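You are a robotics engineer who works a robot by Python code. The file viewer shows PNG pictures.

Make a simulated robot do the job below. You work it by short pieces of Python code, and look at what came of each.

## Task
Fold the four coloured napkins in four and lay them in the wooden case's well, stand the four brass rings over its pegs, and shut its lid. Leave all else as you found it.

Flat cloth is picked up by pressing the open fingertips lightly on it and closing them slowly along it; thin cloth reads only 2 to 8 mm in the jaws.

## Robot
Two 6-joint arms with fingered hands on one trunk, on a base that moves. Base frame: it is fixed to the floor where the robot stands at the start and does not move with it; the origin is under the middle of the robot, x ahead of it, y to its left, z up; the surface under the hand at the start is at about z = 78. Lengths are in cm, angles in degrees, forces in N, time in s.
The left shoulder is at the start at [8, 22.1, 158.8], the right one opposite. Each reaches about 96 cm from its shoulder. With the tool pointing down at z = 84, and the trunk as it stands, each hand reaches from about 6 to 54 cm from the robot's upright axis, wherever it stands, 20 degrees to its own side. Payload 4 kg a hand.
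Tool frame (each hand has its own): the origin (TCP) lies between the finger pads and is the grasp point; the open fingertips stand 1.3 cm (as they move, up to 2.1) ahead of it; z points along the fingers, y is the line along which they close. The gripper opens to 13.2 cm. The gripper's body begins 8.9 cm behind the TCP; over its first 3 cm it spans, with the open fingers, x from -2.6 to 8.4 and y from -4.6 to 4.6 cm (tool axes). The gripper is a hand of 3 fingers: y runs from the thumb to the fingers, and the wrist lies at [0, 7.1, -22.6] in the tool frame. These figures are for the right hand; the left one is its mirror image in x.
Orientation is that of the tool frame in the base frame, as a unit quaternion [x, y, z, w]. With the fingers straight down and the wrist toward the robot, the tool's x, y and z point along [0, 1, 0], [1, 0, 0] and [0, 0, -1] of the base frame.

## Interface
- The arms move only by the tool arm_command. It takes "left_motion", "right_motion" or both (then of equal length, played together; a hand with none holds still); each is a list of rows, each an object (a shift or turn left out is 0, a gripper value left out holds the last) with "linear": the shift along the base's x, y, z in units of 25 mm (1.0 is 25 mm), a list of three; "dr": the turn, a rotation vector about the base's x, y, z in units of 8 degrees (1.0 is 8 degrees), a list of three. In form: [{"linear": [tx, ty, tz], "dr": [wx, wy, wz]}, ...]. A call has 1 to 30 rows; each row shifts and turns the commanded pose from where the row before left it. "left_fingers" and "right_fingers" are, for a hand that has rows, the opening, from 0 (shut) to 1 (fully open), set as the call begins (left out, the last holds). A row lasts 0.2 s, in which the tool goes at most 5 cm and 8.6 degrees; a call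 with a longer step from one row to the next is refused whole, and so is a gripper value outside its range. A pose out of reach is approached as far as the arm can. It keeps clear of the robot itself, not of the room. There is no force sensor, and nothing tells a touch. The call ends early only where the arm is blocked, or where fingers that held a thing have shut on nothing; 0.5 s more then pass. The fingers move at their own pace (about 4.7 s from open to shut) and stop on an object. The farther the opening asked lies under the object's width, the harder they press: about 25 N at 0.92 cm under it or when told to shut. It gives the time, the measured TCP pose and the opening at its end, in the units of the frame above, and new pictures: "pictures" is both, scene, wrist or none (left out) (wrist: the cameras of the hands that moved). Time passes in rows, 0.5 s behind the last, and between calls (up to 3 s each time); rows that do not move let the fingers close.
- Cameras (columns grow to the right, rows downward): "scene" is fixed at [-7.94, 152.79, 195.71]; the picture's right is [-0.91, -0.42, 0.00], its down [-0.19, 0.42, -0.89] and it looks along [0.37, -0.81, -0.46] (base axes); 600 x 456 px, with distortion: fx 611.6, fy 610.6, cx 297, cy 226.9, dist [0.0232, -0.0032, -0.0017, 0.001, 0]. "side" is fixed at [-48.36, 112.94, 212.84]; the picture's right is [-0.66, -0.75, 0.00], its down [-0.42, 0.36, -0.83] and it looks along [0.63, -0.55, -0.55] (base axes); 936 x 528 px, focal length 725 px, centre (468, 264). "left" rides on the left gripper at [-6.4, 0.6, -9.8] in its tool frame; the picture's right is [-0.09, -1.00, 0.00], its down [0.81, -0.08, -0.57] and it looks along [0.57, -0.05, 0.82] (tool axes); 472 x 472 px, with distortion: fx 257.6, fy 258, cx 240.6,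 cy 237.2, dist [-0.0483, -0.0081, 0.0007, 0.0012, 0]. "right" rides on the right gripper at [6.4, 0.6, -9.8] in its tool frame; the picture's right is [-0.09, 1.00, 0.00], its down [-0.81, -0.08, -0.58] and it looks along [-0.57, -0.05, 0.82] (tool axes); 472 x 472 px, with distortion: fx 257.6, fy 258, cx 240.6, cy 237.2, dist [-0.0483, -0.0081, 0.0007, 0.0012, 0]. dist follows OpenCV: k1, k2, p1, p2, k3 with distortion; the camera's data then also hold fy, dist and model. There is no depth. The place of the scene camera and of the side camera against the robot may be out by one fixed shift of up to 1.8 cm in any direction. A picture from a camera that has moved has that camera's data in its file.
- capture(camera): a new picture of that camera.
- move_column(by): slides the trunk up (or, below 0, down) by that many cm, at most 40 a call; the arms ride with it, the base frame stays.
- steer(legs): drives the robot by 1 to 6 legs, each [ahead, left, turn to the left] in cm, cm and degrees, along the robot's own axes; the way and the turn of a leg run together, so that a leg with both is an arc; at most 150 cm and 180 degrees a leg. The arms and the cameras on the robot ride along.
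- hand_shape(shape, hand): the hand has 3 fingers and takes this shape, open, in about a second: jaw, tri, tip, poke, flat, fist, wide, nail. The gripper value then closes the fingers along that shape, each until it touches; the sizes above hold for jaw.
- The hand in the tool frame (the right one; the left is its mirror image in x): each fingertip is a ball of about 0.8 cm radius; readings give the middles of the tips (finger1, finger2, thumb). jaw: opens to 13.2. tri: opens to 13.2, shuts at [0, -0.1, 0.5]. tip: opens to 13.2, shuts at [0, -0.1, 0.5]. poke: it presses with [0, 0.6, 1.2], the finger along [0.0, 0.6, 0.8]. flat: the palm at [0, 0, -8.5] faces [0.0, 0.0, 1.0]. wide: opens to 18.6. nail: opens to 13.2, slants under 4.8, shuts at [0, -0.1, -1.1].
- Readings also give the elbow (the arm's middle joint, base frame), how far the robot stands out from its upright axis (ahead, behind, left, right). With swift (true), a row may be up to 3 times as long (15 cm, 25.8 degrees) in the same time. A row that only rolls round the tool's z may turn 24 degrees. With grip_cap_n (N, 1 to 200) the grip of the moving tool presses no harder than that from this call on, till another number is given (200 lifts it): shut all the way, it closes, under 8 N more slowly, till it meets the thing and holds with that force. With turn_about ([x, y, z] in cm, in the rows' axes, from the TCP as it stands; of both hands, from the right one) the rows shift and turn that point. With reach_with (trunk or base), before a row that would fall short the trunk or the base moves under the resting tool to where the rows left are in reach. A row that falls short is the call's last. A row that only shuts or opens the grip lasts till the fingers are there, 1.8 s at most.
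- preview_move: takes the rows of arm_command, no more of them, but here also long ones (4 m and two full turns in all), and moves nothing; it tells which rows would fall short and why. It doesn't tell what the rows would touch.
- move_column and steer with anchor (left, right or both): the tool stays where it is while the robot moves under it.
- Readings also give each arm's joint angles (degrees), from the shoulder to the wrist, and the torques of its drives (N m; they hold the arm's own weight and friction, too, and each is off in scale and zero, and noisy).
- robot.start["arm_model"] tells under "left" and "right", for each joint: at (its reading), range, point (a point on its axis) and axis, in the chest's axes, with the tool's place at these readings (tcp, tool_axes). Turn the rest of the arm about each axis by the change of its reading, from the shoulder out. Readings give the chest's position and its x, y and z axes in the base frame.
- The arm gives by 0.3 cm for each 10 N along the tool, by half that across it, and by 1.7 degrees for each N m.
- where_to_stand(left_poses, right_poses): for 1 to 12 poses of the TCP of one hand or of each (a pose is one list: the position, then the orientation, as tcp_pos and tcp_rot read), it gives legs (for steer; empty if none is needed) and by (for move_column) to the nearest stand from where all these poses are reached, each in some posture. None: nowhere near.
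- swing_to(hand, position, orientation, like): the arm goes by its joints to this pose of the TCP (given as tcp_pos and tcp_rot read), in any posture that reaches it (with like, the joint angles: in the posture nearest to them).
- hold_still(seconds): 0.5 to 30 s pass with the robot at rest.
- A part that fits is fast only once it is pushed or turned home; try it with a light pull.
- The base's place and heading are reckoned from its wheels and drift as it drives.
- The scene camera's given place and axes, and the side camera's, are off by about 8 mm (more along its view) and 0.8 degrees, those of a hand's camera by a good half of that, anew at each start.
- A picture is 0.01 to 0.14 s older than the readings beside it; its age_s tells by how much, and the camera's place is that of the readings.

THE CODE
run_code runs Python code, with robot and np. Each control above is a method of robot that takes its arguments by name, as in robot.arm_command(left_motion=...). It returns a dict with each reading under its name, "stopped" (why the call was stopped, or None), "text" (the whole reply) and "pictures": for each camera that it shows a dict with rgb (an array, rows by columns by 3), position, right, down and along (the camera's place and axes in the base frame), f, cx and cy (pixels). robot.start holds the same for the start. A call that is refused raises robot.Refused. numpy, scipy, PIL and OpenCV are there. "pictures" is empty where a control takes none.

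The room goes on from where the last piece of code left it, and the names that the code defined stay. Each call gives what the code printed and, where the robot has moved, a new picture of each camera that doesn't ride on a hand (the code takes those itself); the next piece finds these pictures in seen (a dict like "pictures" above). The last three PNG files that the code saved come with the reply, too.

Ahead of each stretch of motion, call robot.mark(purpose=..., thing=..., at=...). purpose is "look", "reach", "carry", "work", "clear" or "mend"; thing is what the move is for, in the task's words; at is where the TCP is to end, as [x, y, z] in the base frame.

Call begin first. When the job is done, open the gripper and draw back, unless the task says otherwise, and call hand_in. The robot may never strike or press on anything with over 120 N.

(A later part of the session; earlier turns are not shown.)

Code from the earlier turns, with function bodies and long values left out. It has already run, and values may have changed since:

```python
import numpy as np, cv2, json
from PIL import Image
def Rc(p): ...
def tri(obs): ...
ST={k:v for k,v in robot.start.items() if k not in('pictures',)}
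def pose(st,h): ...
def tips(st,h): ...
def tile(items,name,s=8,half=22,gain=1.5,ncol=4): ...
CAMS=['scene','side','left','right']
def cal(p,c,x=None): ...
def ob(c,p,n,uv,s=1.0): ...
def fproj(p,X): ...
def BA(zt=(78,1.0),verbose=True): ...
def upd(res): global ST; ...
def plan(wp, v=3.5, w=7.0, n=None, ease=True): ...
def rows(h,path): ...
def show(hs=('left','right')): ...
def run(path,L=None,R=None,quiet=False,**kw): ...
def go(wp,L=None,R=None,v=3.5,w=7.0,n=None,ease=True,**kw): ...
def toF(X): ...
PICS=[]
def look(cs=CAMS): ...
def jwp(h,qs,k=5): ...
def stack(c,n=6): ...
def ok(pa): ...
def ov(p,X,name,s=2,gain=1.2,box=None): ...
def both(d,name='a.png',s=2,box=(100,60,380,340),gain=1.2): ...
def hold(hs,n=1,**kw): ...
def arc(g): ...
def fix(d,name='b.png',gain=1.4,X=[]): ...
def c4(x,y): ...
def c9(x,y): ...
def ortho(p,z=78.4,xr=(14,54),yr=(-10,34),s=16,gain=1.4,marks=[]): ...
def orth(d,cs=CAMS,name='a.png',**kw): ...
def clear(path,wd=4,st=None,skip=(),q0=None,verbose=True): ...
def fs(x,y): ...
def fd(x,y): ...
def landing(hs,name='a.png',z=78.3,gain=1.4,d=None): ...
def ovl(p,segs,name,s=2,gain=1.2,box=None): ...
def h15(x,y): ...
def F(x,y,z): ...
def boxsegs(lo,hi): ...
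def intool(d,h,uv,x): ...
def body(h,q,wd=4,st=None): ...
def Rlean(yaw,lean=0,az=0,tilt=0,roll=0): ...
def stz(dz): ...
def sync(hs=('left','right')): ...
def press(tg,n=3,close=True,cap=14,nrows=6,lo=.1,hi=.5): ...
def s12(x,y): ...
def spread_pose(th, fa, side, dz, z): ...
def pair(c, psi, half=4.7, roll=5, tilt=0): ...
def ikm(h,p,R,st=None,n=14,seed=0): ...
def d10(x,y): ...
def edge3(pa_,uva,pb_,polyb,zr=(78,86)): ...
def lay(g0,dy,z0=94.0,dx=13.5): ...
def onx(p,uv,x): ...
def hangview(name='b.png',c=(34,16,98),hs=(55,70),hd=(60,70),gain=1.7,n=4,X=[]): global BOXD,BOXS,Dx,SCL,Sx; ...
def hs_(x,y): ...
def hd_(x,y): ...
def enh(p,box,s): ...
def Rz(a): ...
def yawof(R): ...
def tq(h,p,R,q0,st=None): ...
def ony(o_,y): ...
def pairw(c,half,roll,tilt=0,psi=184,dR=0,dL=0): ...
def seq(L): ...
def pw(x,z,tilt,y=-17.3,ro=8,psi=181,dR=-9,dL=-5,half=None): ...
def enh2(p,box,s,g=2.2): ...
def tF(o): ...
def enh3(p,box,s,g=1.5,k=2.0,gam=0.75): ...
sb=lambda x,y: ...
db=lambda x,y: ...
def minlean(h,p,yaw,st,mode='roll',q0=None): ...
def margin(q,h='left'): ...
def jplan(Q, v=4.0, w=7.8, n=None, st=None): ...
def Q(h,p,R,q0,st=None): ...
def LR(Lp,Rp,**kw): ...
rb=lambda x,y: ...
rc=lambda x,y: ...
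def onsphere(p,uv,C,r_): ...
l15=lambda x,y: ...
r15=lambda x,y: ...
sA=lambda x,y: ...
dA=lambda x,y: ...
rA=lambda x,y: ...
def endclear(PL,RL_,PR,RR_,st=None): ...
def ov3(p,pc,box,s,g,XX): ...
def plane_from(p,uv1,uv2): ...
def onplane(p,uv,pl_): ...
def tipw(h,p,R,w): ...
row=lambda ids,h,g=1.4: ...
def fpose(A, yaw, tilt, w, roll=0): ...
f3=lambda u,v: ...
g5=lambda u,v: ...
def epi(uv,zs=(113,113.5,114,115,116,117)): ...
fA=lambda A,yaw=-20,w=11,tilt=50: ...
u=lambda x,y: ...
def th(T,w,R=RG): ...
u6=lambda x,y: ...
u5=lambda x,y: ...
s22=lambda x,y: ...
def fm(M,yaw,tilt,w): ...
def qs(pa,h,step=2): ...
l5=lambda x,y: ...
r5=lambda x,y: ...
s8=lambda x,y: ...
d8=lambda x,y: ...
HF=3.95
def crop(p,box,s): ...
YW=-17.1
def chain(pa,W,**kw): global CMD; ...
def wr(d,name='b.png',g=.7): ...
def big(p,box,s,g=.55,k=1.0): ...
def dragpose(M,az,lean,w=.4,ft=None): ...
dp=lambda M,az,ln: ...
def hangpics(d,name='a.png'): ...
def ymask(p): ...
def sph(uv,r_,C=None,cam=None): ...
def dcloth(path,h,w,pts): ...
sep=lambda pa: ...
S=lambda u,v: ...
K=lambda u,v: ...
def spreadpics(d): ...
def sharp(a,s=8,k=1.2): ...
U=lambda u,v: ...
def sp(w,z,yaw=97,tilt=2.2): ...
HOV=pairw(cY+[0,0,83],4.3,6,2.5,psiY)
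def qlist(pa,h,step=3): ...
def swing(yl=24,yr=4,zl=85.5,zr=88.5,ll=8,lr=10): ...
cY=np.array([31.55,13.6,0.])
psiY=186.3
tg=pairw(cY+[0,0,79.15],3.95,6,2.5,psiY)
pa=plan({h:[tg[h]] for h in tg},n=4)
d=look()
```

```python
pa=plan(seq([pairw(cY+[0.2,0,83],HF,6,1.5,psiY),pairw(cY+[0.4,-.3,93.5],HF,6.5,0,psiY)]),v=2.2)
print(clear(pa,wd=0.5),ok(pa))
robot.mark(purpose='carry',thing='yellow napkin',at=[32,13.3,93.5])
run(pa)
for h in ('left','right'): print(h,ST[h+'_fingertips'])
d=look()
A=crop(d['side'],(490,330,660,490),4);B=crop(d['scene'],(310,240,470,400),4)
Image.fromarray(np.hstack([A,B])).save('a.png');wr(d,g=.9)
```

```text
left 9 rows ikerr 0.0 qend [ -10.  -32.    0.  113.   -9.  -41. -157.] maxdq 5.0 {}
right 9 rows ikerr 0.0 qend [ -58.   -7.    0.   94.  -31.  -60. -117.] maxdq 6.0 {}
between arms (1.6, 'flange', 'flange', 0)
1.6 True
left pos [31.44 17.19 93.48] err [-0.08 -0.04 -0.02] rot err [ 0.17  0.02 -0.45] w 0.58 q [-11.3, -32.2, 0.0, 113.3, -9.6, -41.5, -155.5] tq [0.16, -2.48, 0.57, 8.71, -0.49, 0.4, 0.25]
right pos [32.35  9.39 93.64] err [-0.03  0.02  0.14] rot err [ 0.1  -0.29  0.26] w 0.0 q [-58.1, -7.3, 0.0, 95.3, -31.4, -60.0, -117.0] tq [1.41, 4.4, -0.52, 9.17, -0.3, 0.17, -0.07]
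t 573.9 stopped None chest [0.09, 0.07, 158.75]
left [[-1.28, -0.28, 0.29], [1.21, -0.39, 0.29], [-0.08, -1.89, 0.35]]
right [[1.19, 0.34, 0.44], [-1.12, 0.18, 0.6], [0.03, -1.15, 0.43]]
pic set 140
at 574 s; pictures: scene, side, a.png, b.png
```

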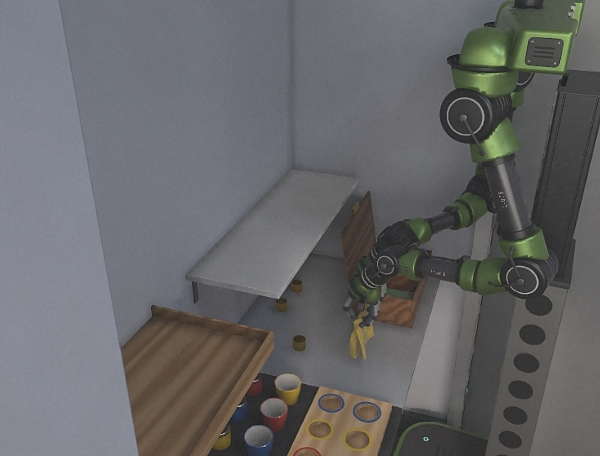

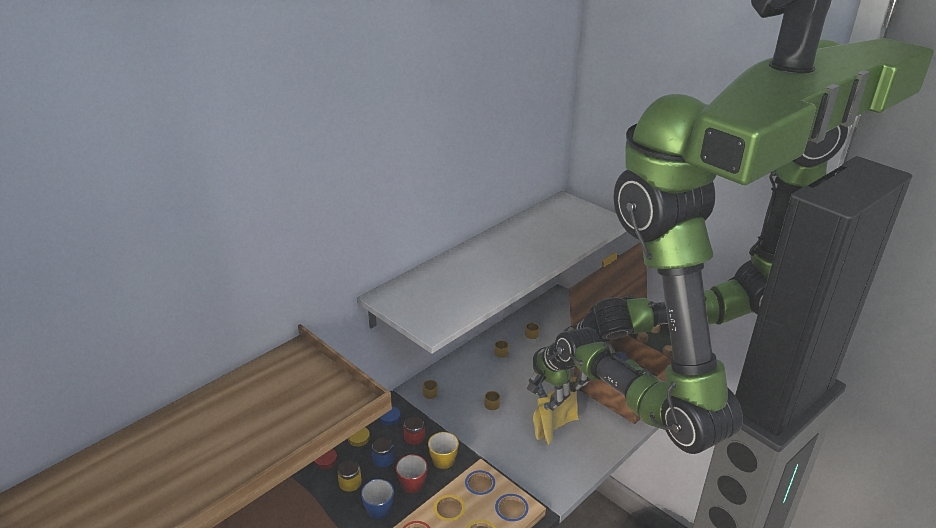

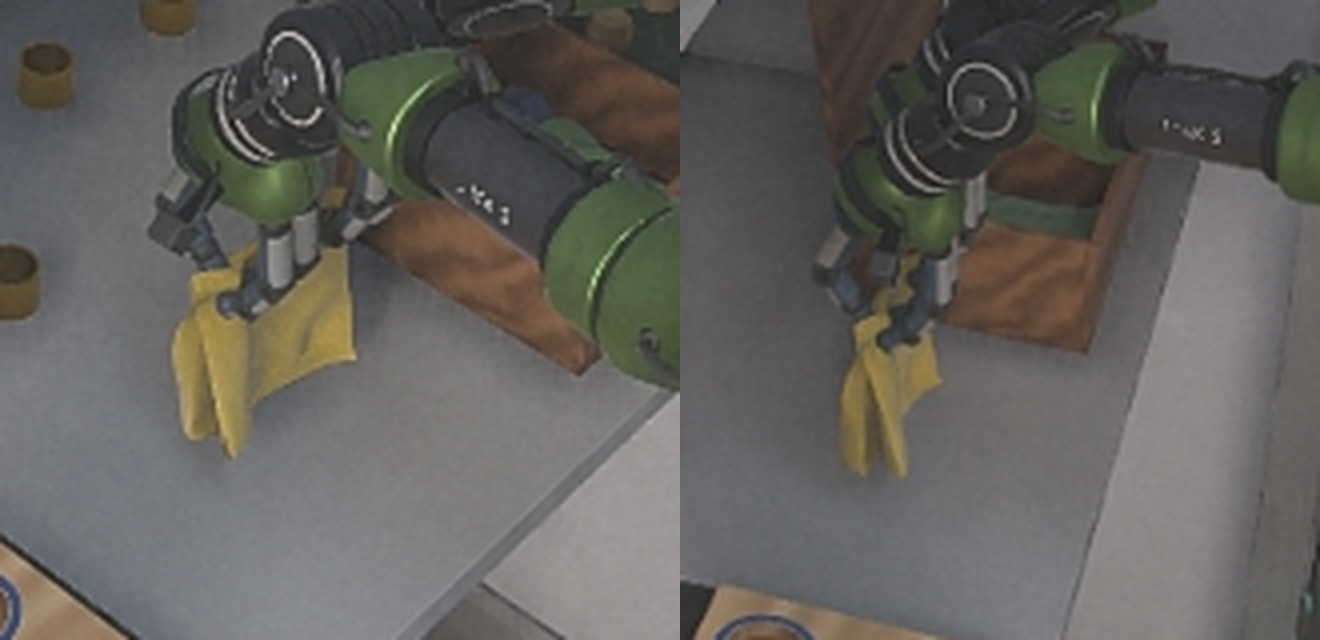

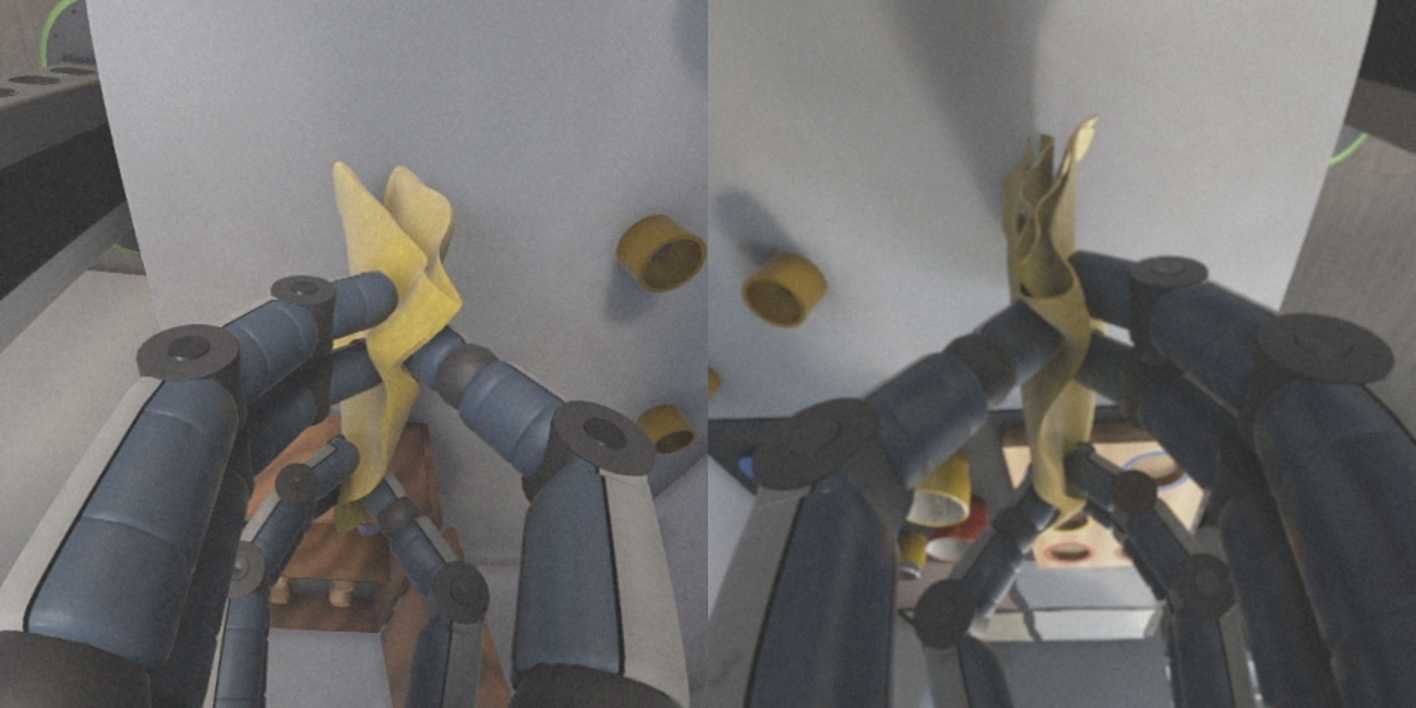

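```python
C={c:cal(d[c],c) for c in CAMS}
S=lambda u,v:(490+u/4-.5,330+v/4-.5);K=lambda u,v:(310+(u-680)/4-.5,240+v/4-.5)
print('near fold',tri([(C['left'],(340/1.5,162/1.5)),(C['side'],S(233,458)),(C['scene'],K(903,477))]))
print('far fold',tri([(C['left'],(398/1.5,167/1.5)),(C['side'],S(193,441)),(C['scene'],K(862,474))]))
print('near right',tri([(C['right'],((1096-708)/1.5,116/1.5)),(C['side'],S(355,358)),(C['scene'],K(941,383))]))
W1=[pairw((32.3,7,102.0),HF,7.5,-4,185),pairw(F(31.8,-7,103.2),HF,8,-5,183,-4,-2),pw(30.5,102.5,-2,YW),pw(28.3,99.8,3,YW,dR=-10)]
pa=plan(seq(W1),v=2.8)
W2=[pw(26,97.8,8,YW,dR=-11),pw(24.0,96.3,12,YW,dR=-12),pw(24.0,94.7,12,YW,dR=-12)]
al,p2=chain(pa,seq(W2),v=1.9)
c_=clear(al,wd=.5);o_=ok(al);print(c_,o_)
if c_>1 and o_:
    robot.mark(purpose='carry',thing='yellow napkin',at=list(map(float,F(34.8,YW,86.4))))
    run(pa);d=look();wr(d)
    A=crop(d['side'],(560,250,730,410),4);B=crop(d['scene'],(310,180,470,340),4)
    Image.fromarray(np.hstack([A,B])).save('a.png')
```

```text
near fold (array([29.85, 18.82, 82.07]), [0.17, 0.12, 0.1])
far fold (array([32.8 , 19.07, 81.45]), [0.12, 0.05, 0.08])
near right (array([31.09,  6.42, 81.33]), [0.23, 0.05, 0.21])
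left 21 rows ikerr 0.0 qend [ -63.   -7.    0.   98.  -22.  -72. -114.] maxdq 6.0 {}
right 21 rows ikerr 0.0 qend [  -1.  -36.    0.  119.    1.  -54. -165.] maxdq 10.0 {}
between arms (1.9, 'flange', 'flange', 0)
1.9 True
left pos [ 29.31 -11.23  99.76] err [-0.04 -0.1  -0.04] rot err [-0.16 -0.44 -0.16] w 0.58 q [-62.5, -7.2, 0.0, 105.8, -28.8, -73.2, -116.4] tq [1.18, 5.95, 0.5, 9.16, -0.49, 0.17, 0.16]
right pos [ 29.48 -19.02  99.96] err [-0.01  0.01  0.16] rot err [ 0.03 -0.42  0.07] w 0.0 q [-3.5, -36.4, 0.0, 126.6, -1.8, -52.1, -163.9] tq [1.11, -1.24, -0.5, 9.32, -0.05, 0.47, -0.02]
t 578.9 stopped None chest [0.07, -0.08, 158.75]
pic set 141
at 579 s; pictures: scene, side, b.png, a.png
```

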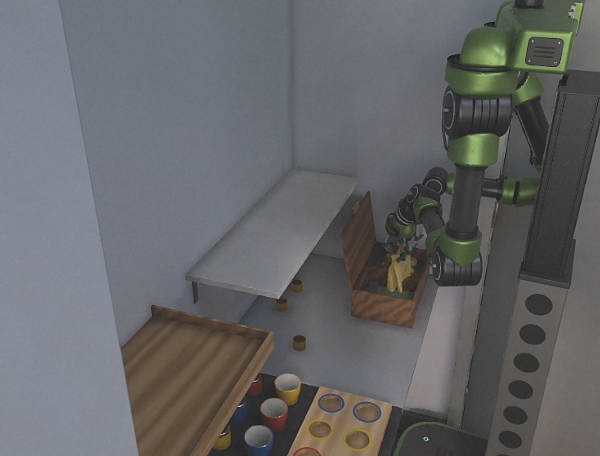

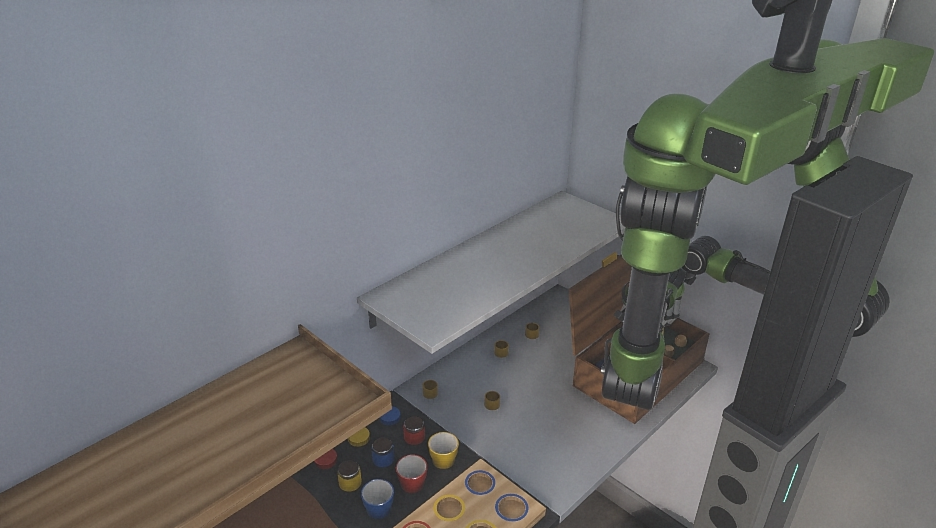

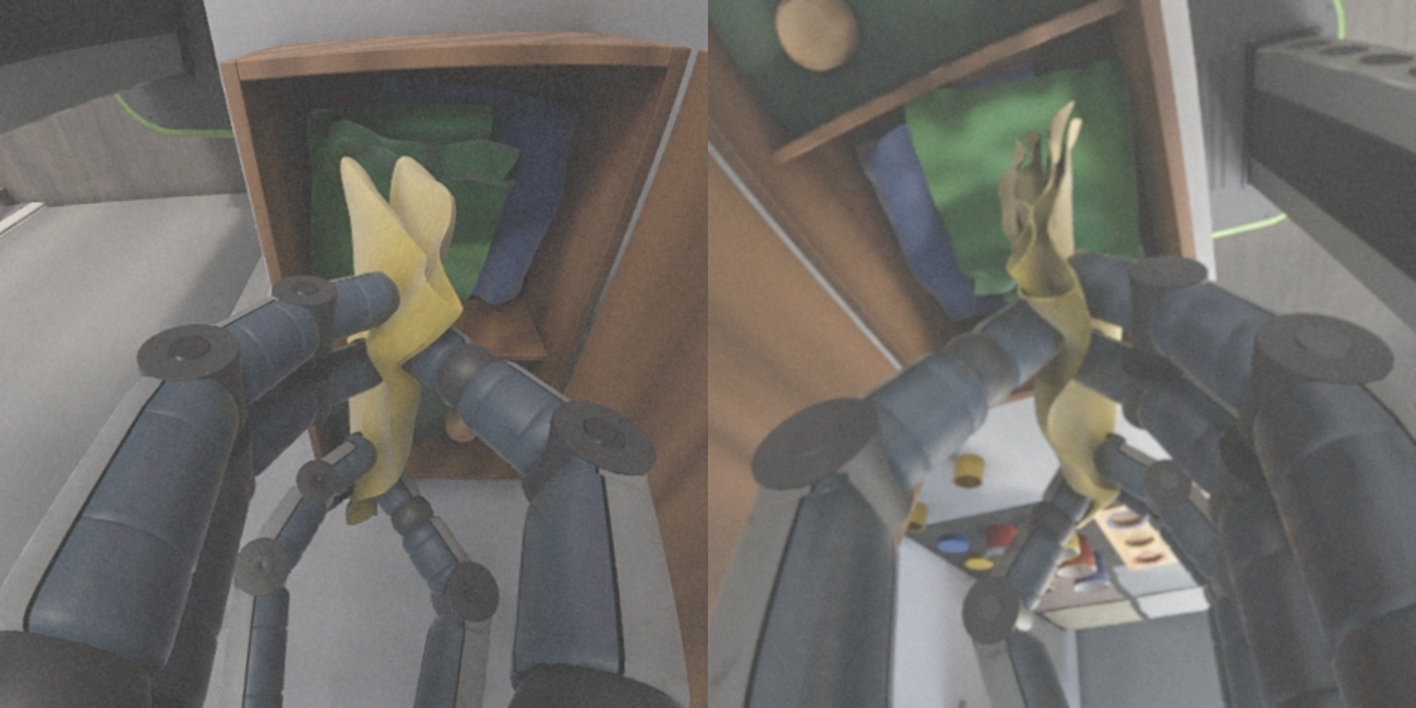

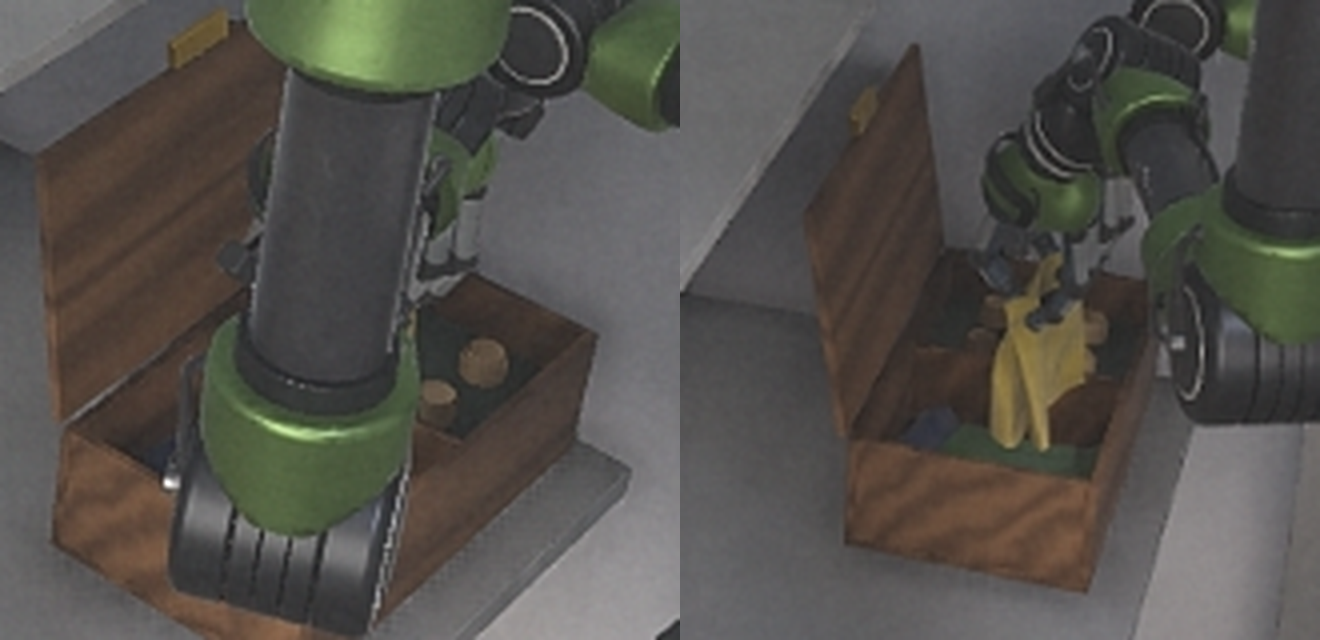

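```python
a=PICS[113];b=PICS[141];c=PICS[112]
Ca={k:cal(a[k],k) for k in CAMS};Cb={k:cal(b[k],k) for k in CAMS};Cc_={k:cal(PICS[124][k],k) for k in CAMS}
L=lambda u,v:(u/1.5-.17,v/1.5-.17);Rr=lambda u,v:((u-708)/1.5-.17,v/1.5-.17)
def tf(x): return toF(x[0]).round(1),x[1]
print('ridge tip',tf(tri([(Ca['left'],L(486,180)),(Cb['left'],L(519,151))])))
print('ridge top',tf(tri([(Ca['left'],L(483,211)),(Cb['left'],L(516,182)),(Ca['right'],Rr(990,295))])))
print('lower corner',tf(tri([(Ca['left'],L(457,140)),(Cb['left'],L(491,107))])))
print('near-left',tf(tri([(Ca['left'],L(261,143)),(Cb['left'],L(309,111))])))
print('near-right',tf(tri([(Ca['right'],Rr(1177,61)),(Cb['right'],Rr(1119,58))])))
print('far-right',tf(tri([(Cb['right'],Rr(905,98)),(Cb['scene'],(310+(958-680)/4-.5,180+423/4-.5))])))
print('near-right2',tf(tri([(Cb['right'],Rr(1119,58)),(Cb['scene'],(310+(1095-680)/4-.5,180+450/4-.5))])))
```

```text
ridge tip (array([ 37.4, -12.9,  81.8]), [0.01, 0.01])
ridge top (array([ 37.5, -14.6,  82.2]), [0.05, 0.06, 0.02])
lower corner (array([ 35.4, -10.6,  81.7]), [0.17, 0.17])
near-left (array([ 24.7, -10.2,  82.8]), [0.11, 0.11])
near-right (array([ 23.4, -24.1,  82. ]), [0.0, 0.0])
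far-right (array([ 36.6, -26. ,  79.4]), [0.52, 0.52])
near-right2 (array([ 24.1, -23.8,  81.2]), [0.8, 0.8])
at 579 s; pictures: none, as the robot has not moved
```

```python
W2=[pw(26,97.7,8,YW,dR=-11),pw(24.0,96.0,12,YW,dR=-12),pw(24.1,94.2,12,YW,dR=-12),pw(26.7,93.0,9,YW,dR=-11),pw(30.2,91.3,4,YW,dR=-10),pw(33.1,88.9,-4,YW),pw(34.9,85.9,-15,YW)]
pa=plan(seq(W2),v=1.8)
c_=clear(pa,wd=.5);o_=ok(pa);print(c_,o_,clear({h:[pa[h][-1]] for h in pa},wd=2.3))
if c_>.8 and o_:
    run(pa);d=look();wr(d)
    A=crop(d['side'],(560,270,730,430),4);B=crop(d['scene'],(310,200,470,360),4)
    Image.fromarray(np.hstack([A,B])).save('a.png')
    orth(d,cs=('left','right'),name='c.png',xr=(22,44),yr=(-26,-4),s=30,z=83,gain=1.5)
```

```text
left 15 rows ikerr 0.0 qend [-61.  -3.   0.  72. -61. -46. -85.] maxdq 9.0 {'wallN': (3.8, 'f2', 5), 'wallL': (1.7, 'f2', 14), 'wallF': (2.7, 'th', 14), 'lid0': (2.9, 'tb', 14), 'lid1': (3.4, 'tb', 14)}
right 15 rows ikerr 0.0 qend [  -9.  -27.    0.   92.  -39.  -12. -127.] maxdq 13.0 {'wallN': (3.4, 'f1', 6), 'div': (3.0, 'f1', 12), 'wallF': (3.3, 'th', 14), 'lid0': (3.5, 'tb', 14)}
between arms (2.3, 'flange', 'flange', 14)
left 1 rows ikerr 0.0 qend [-61.  -3.   0.  72. -61. -46. -85.] maxdq 33.0 {'wallL': (1.6, 'f2', 0), 'wallF': (2.2, 'th', 0), 'lid0': (2.4, 'tb', 0), 'lid1': (2.9, 'tb', 0)}
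right 1 rows ikerr 0.0 qend [  -9.  -27.    0.   92.  -39.  -12. -127.] maxdq 40.0 {'div': (3.2, 'f1', 0), 'wallF': (2.7, 'th', 0), 'lid0': (3.0, 'tb', 0), 'lid1': (3.6, 'tb', 0)}
between arms (2.3, 'flange', 'flange', 0)
1.653115416776437 True 1.5805123556472598
left pos [ 35.92 -10.76  85.82] err [-0.02 -0.09 -0.08] rot err [-0.03  0.11 -0.29] w 0.58 q [-61.6, -2.9, 0.0, 72.5, -61.1, -45.9, -85.1] tq [0.99, 7.49, 0.43, 7.92, -0.61, 0.03, 0.17]
right pos [ 36.12 -18.47  86.04] err [0.04 0.1  0.14] rot err [ 0.23 -0.15  0.25] w 0.0 q [-8.2, -27.7, 0.0, 92.5, -36.3, -11.6, -129.9] tq [1.13, -0.1, -0.45, 8.33, 0.08, 0.43, -0.06]
t 582.9 stopped None chest [0.11, -0.09, 158.75]
pic set 142
at 583 s; pictures: scene, side, b.png, a.png, c.png
```

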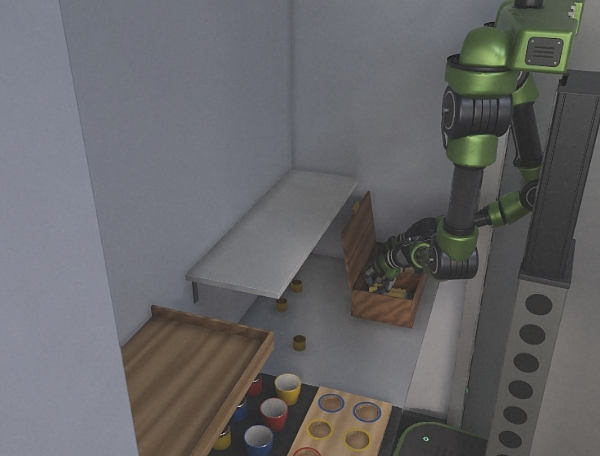

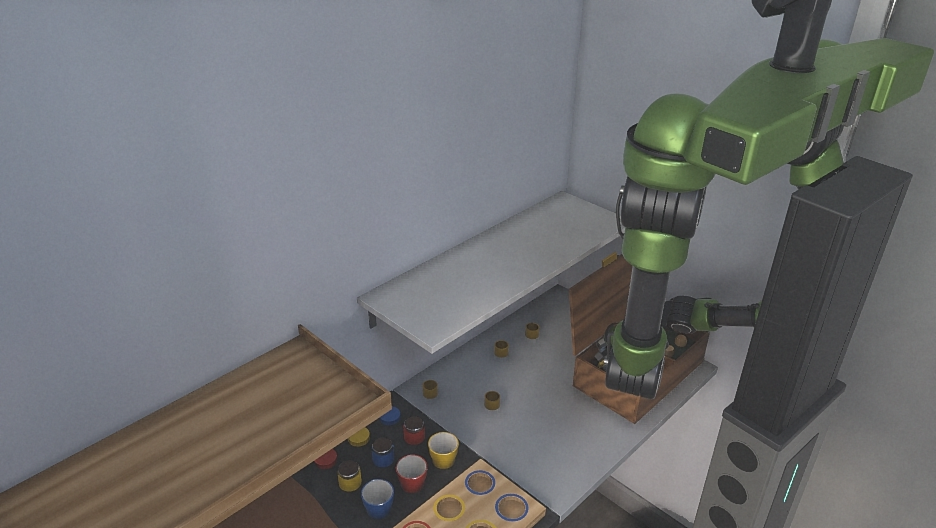

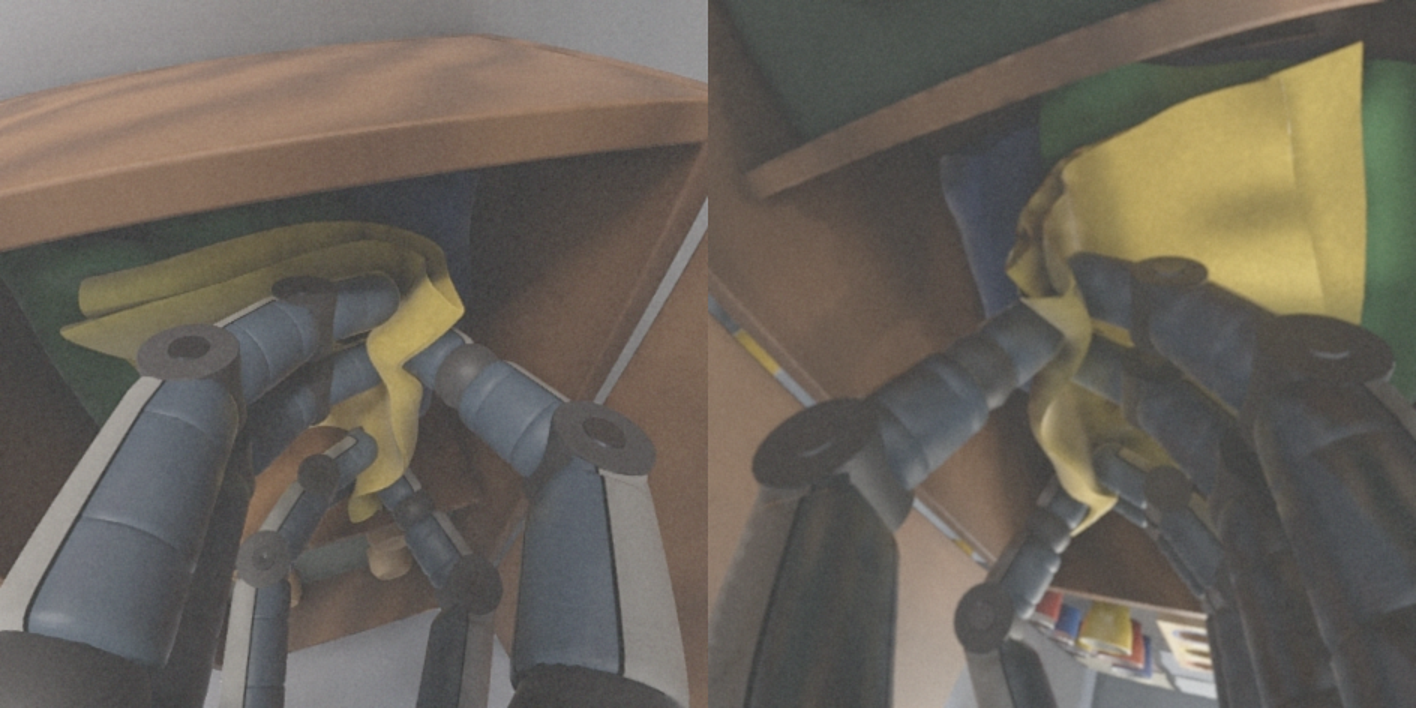

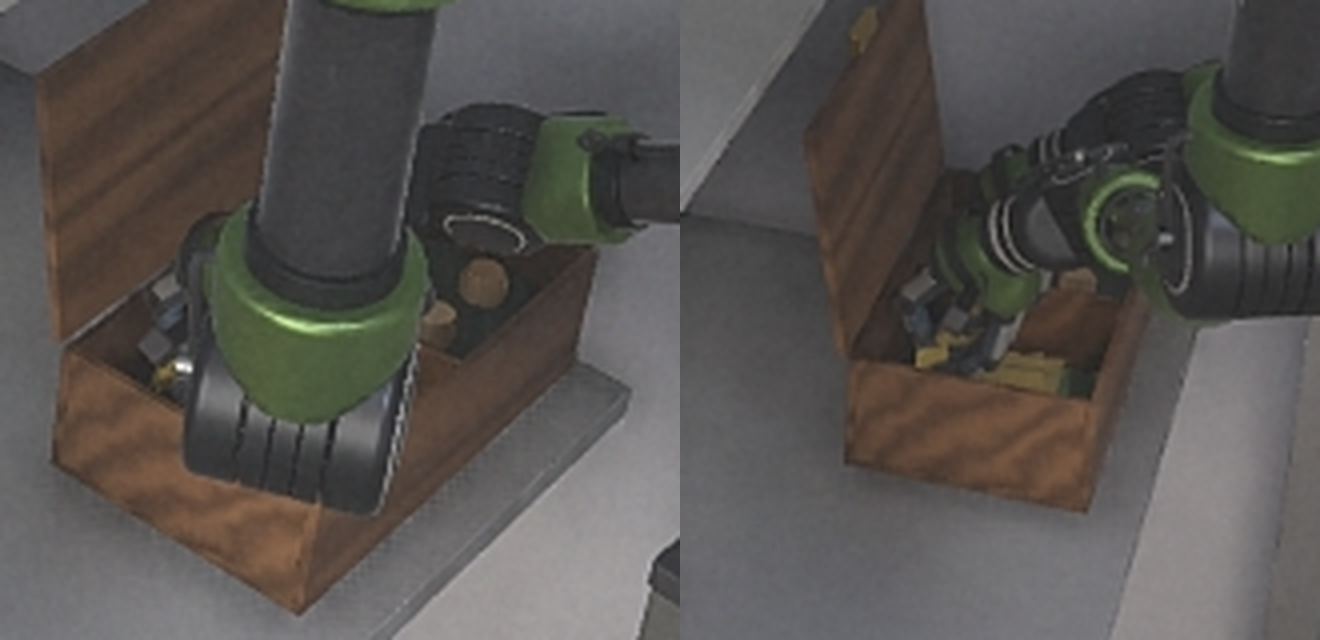

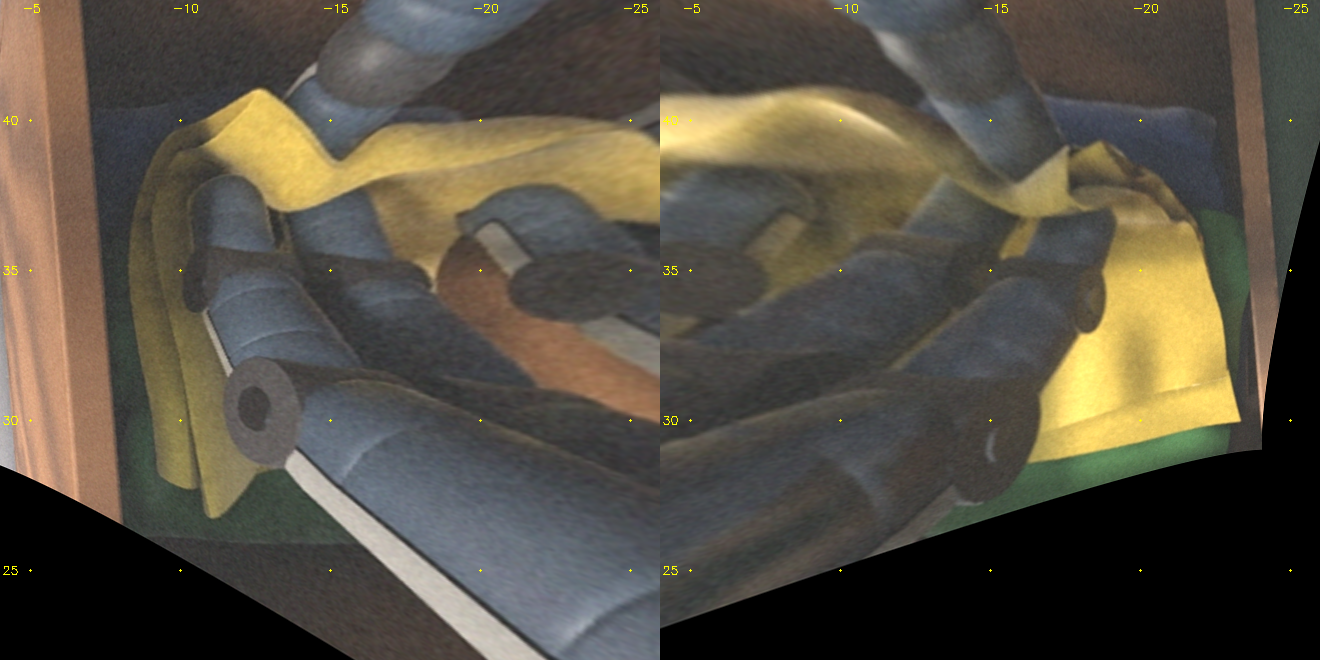

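```python
W4=[pw(34.8,88.5,-15,YW),pw(33.8,92.5,-10,YW),pw(32.3,98,-4,YW,half=4.8)]
p2=plan(seq(W4),v=2.2)
c_=clear(p2,wd=2.3);o_=ok(p2);print(c_,o_)
if c_>.8 and o_:
    robot.mark(purpose='clear',thing='yellow napkin',at=list(map(float,F(32.3,YW,98))))
    hold(['left','right'],4,L=2.3,R=2.3,quiet=True)
    run(p2)
    d=look(); wr(d)
    A=crop(d['side'],(560,270,730,430),4);B=crop(d['scene'],(310,200,470,360),4)
    Image.fromarray(np.hstack([A,B])).save('a.png')
    orth(d,cs=('left','right'),name='c.png',xr=(22,44),yr=(-26,-4),s=30,z=83.5,gain=1.5)
```

```text
left 8 rows ikerr 0.0 qend [ -59.   -8.    0.  102.  -34.  -64. -116.] maxdq 6.0 {'wallL': (1.6, 'f2', 0), 'wallF': (2.4, 'th', 0), 'lid0': (2.5, 'tb', 0), 'lid1': (2.9, 'tb', 0), 'lid2': (3.5, 'tb', 1)}
right 8 rows ikerr 0.0 qend [  -3.  -33.    0.  120.   -2.  -43. -166.] maxdq 11.0 {'div': (3.2, 'f1', 0), 'wallF': (2.9, 'th', 0), 'lid0': (3.1, 'tb', 0), 'lid1': (3.6, 'tb', 0)}
between arms (2.3, 'flange', 'flange', 2)
1.9453781177567446 True
left pos [33.35 -9.96 98.02] err [0.02 0.05 0.02] rot err [ 0.02 -0.19 -0.18] w 2.41 q [-59.2, -8.1, 0.0, 102.2, -34.5, -64.3, -115.4] tq [0.49, 5.91, 0.72, 9.07, -0.49, 0.35, 0.22]
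right pos [ 33.51 -19.57  98.15] err [0.01 0.03 0.15] rot err [ 0.32 -0.26 -0.09] w 2.38 q [-1.8, -33.6, 0.0, 120.7, -0.8, -42.2, -166.9] tq [1.3, -1.35, -0.62, 9.24, 0.21, 0.47, 0.0]
t 587.4 stopped None chest [0.1, -0.07, 158.75]
pic set 143
at 587 s; pictures: scene, side, b.png, a.png, c.png
```

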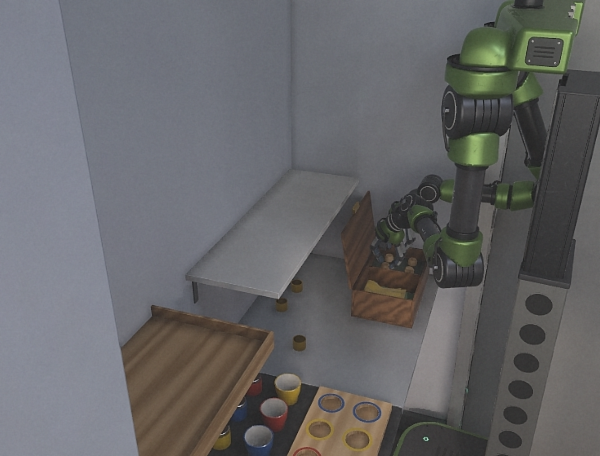

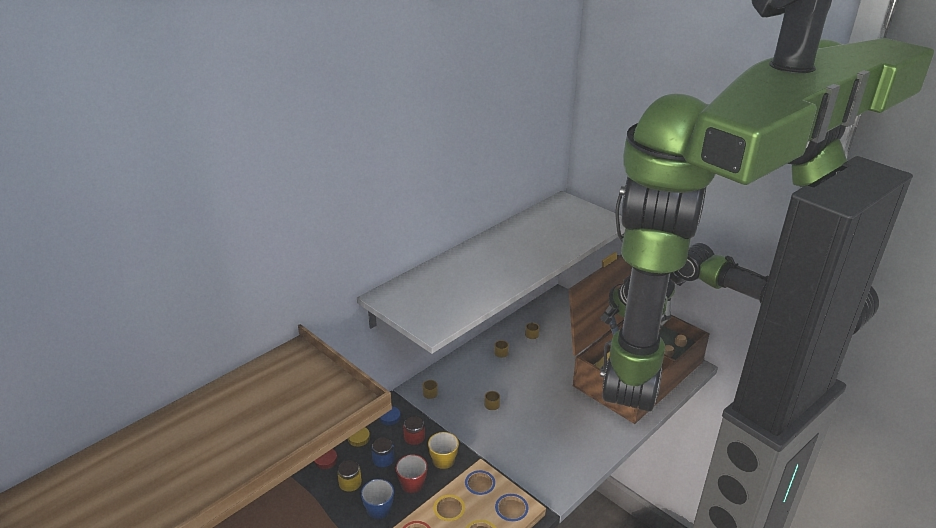

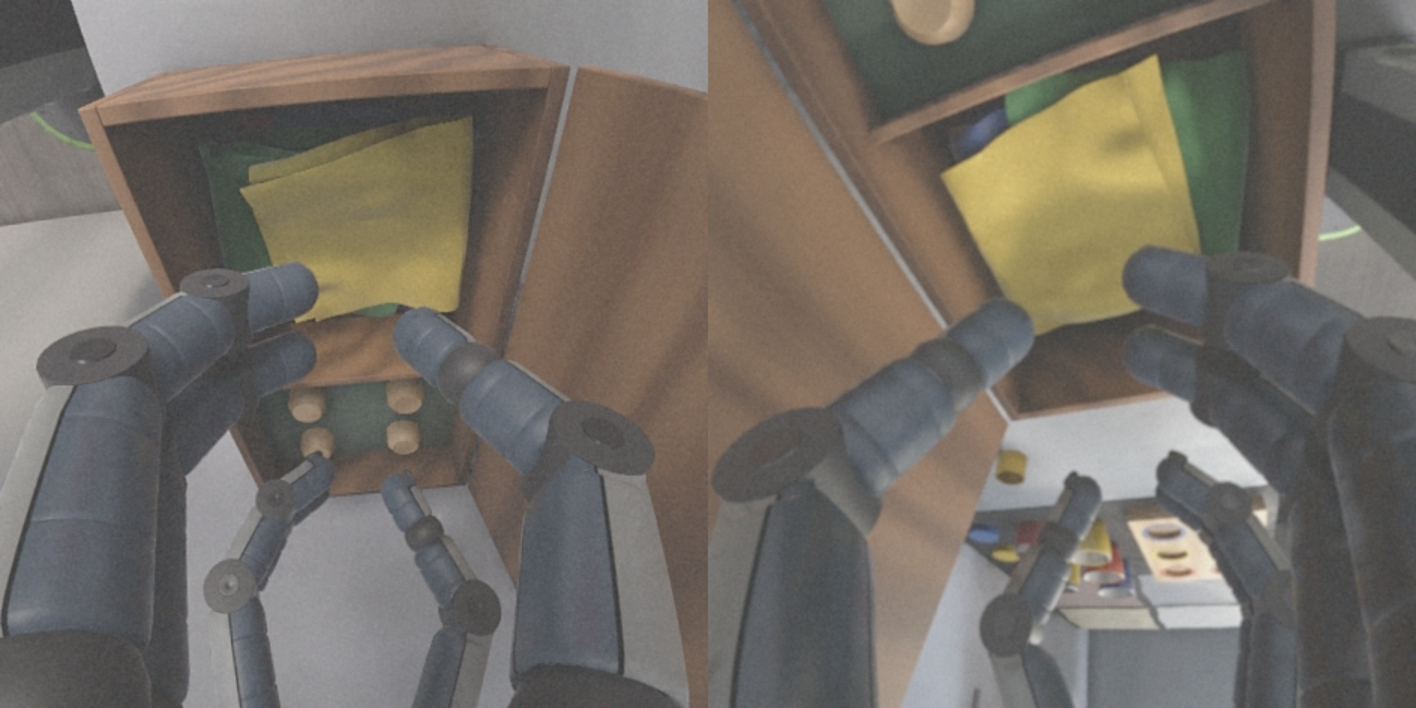

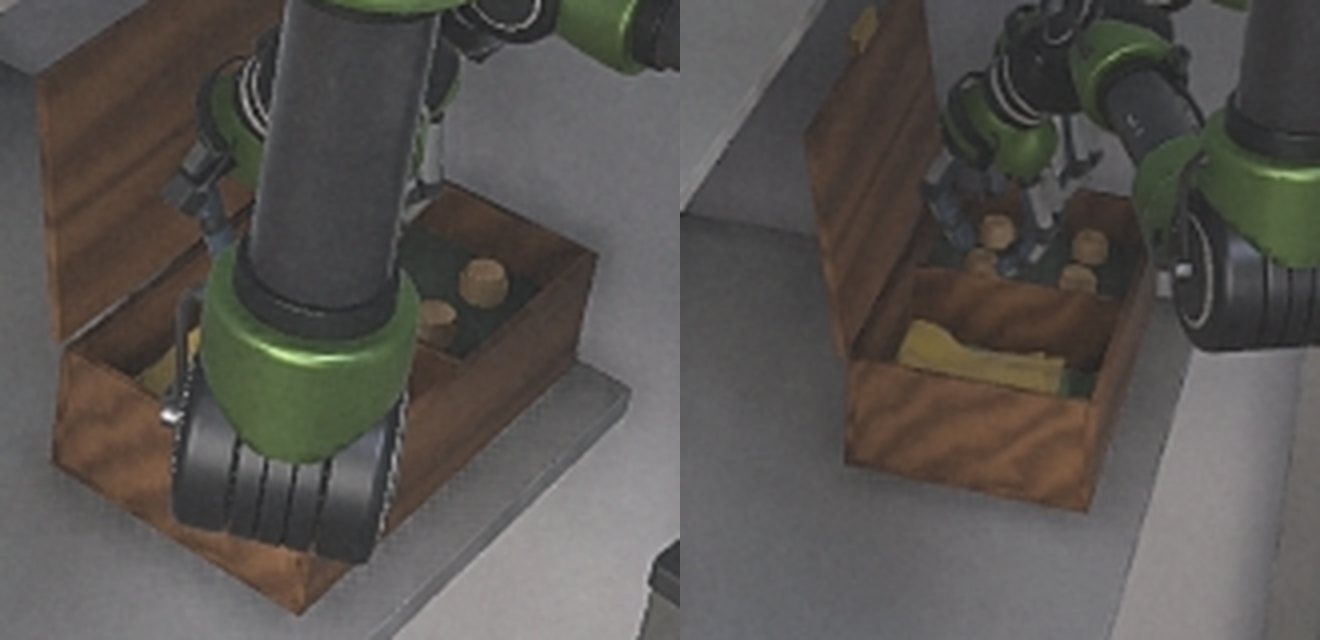

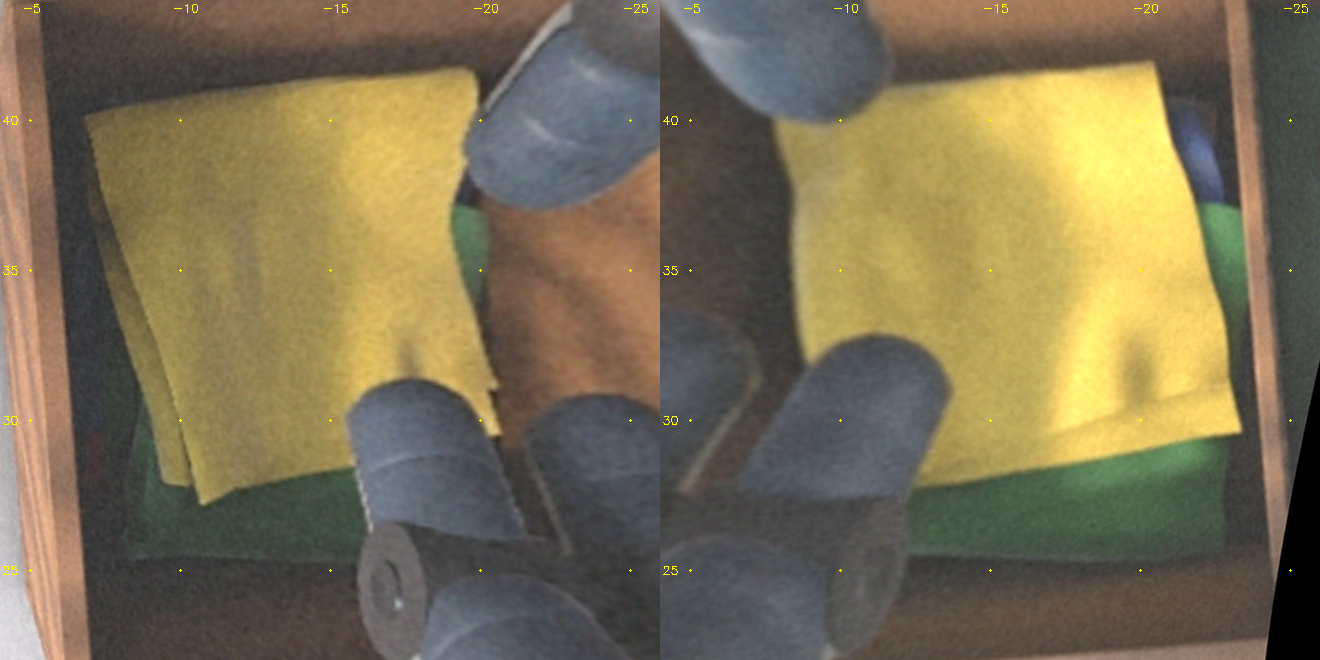

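```python
pl=stack('left',10);pr=stack('right',10);ps=stack('side',8);pc=stack('scene',8)
PEGV={'left':pl,'right':pr,'side':ps,'scene':pc}
Image.fromarray(big(pl,(160,240,330,335),8,.8,1.5)).save('a.png')
Image.fromarray(big(PICS[132]['left'],(320,90,430,180),10,.9,1.5)).save('b.png')
Image.fromarray(big(PICS[141]['right'],(0,0,140,110),8,.9,1.5)).save('c.png')
```

```text
at 587 s; pictures: a.png, b.png, c.png
```

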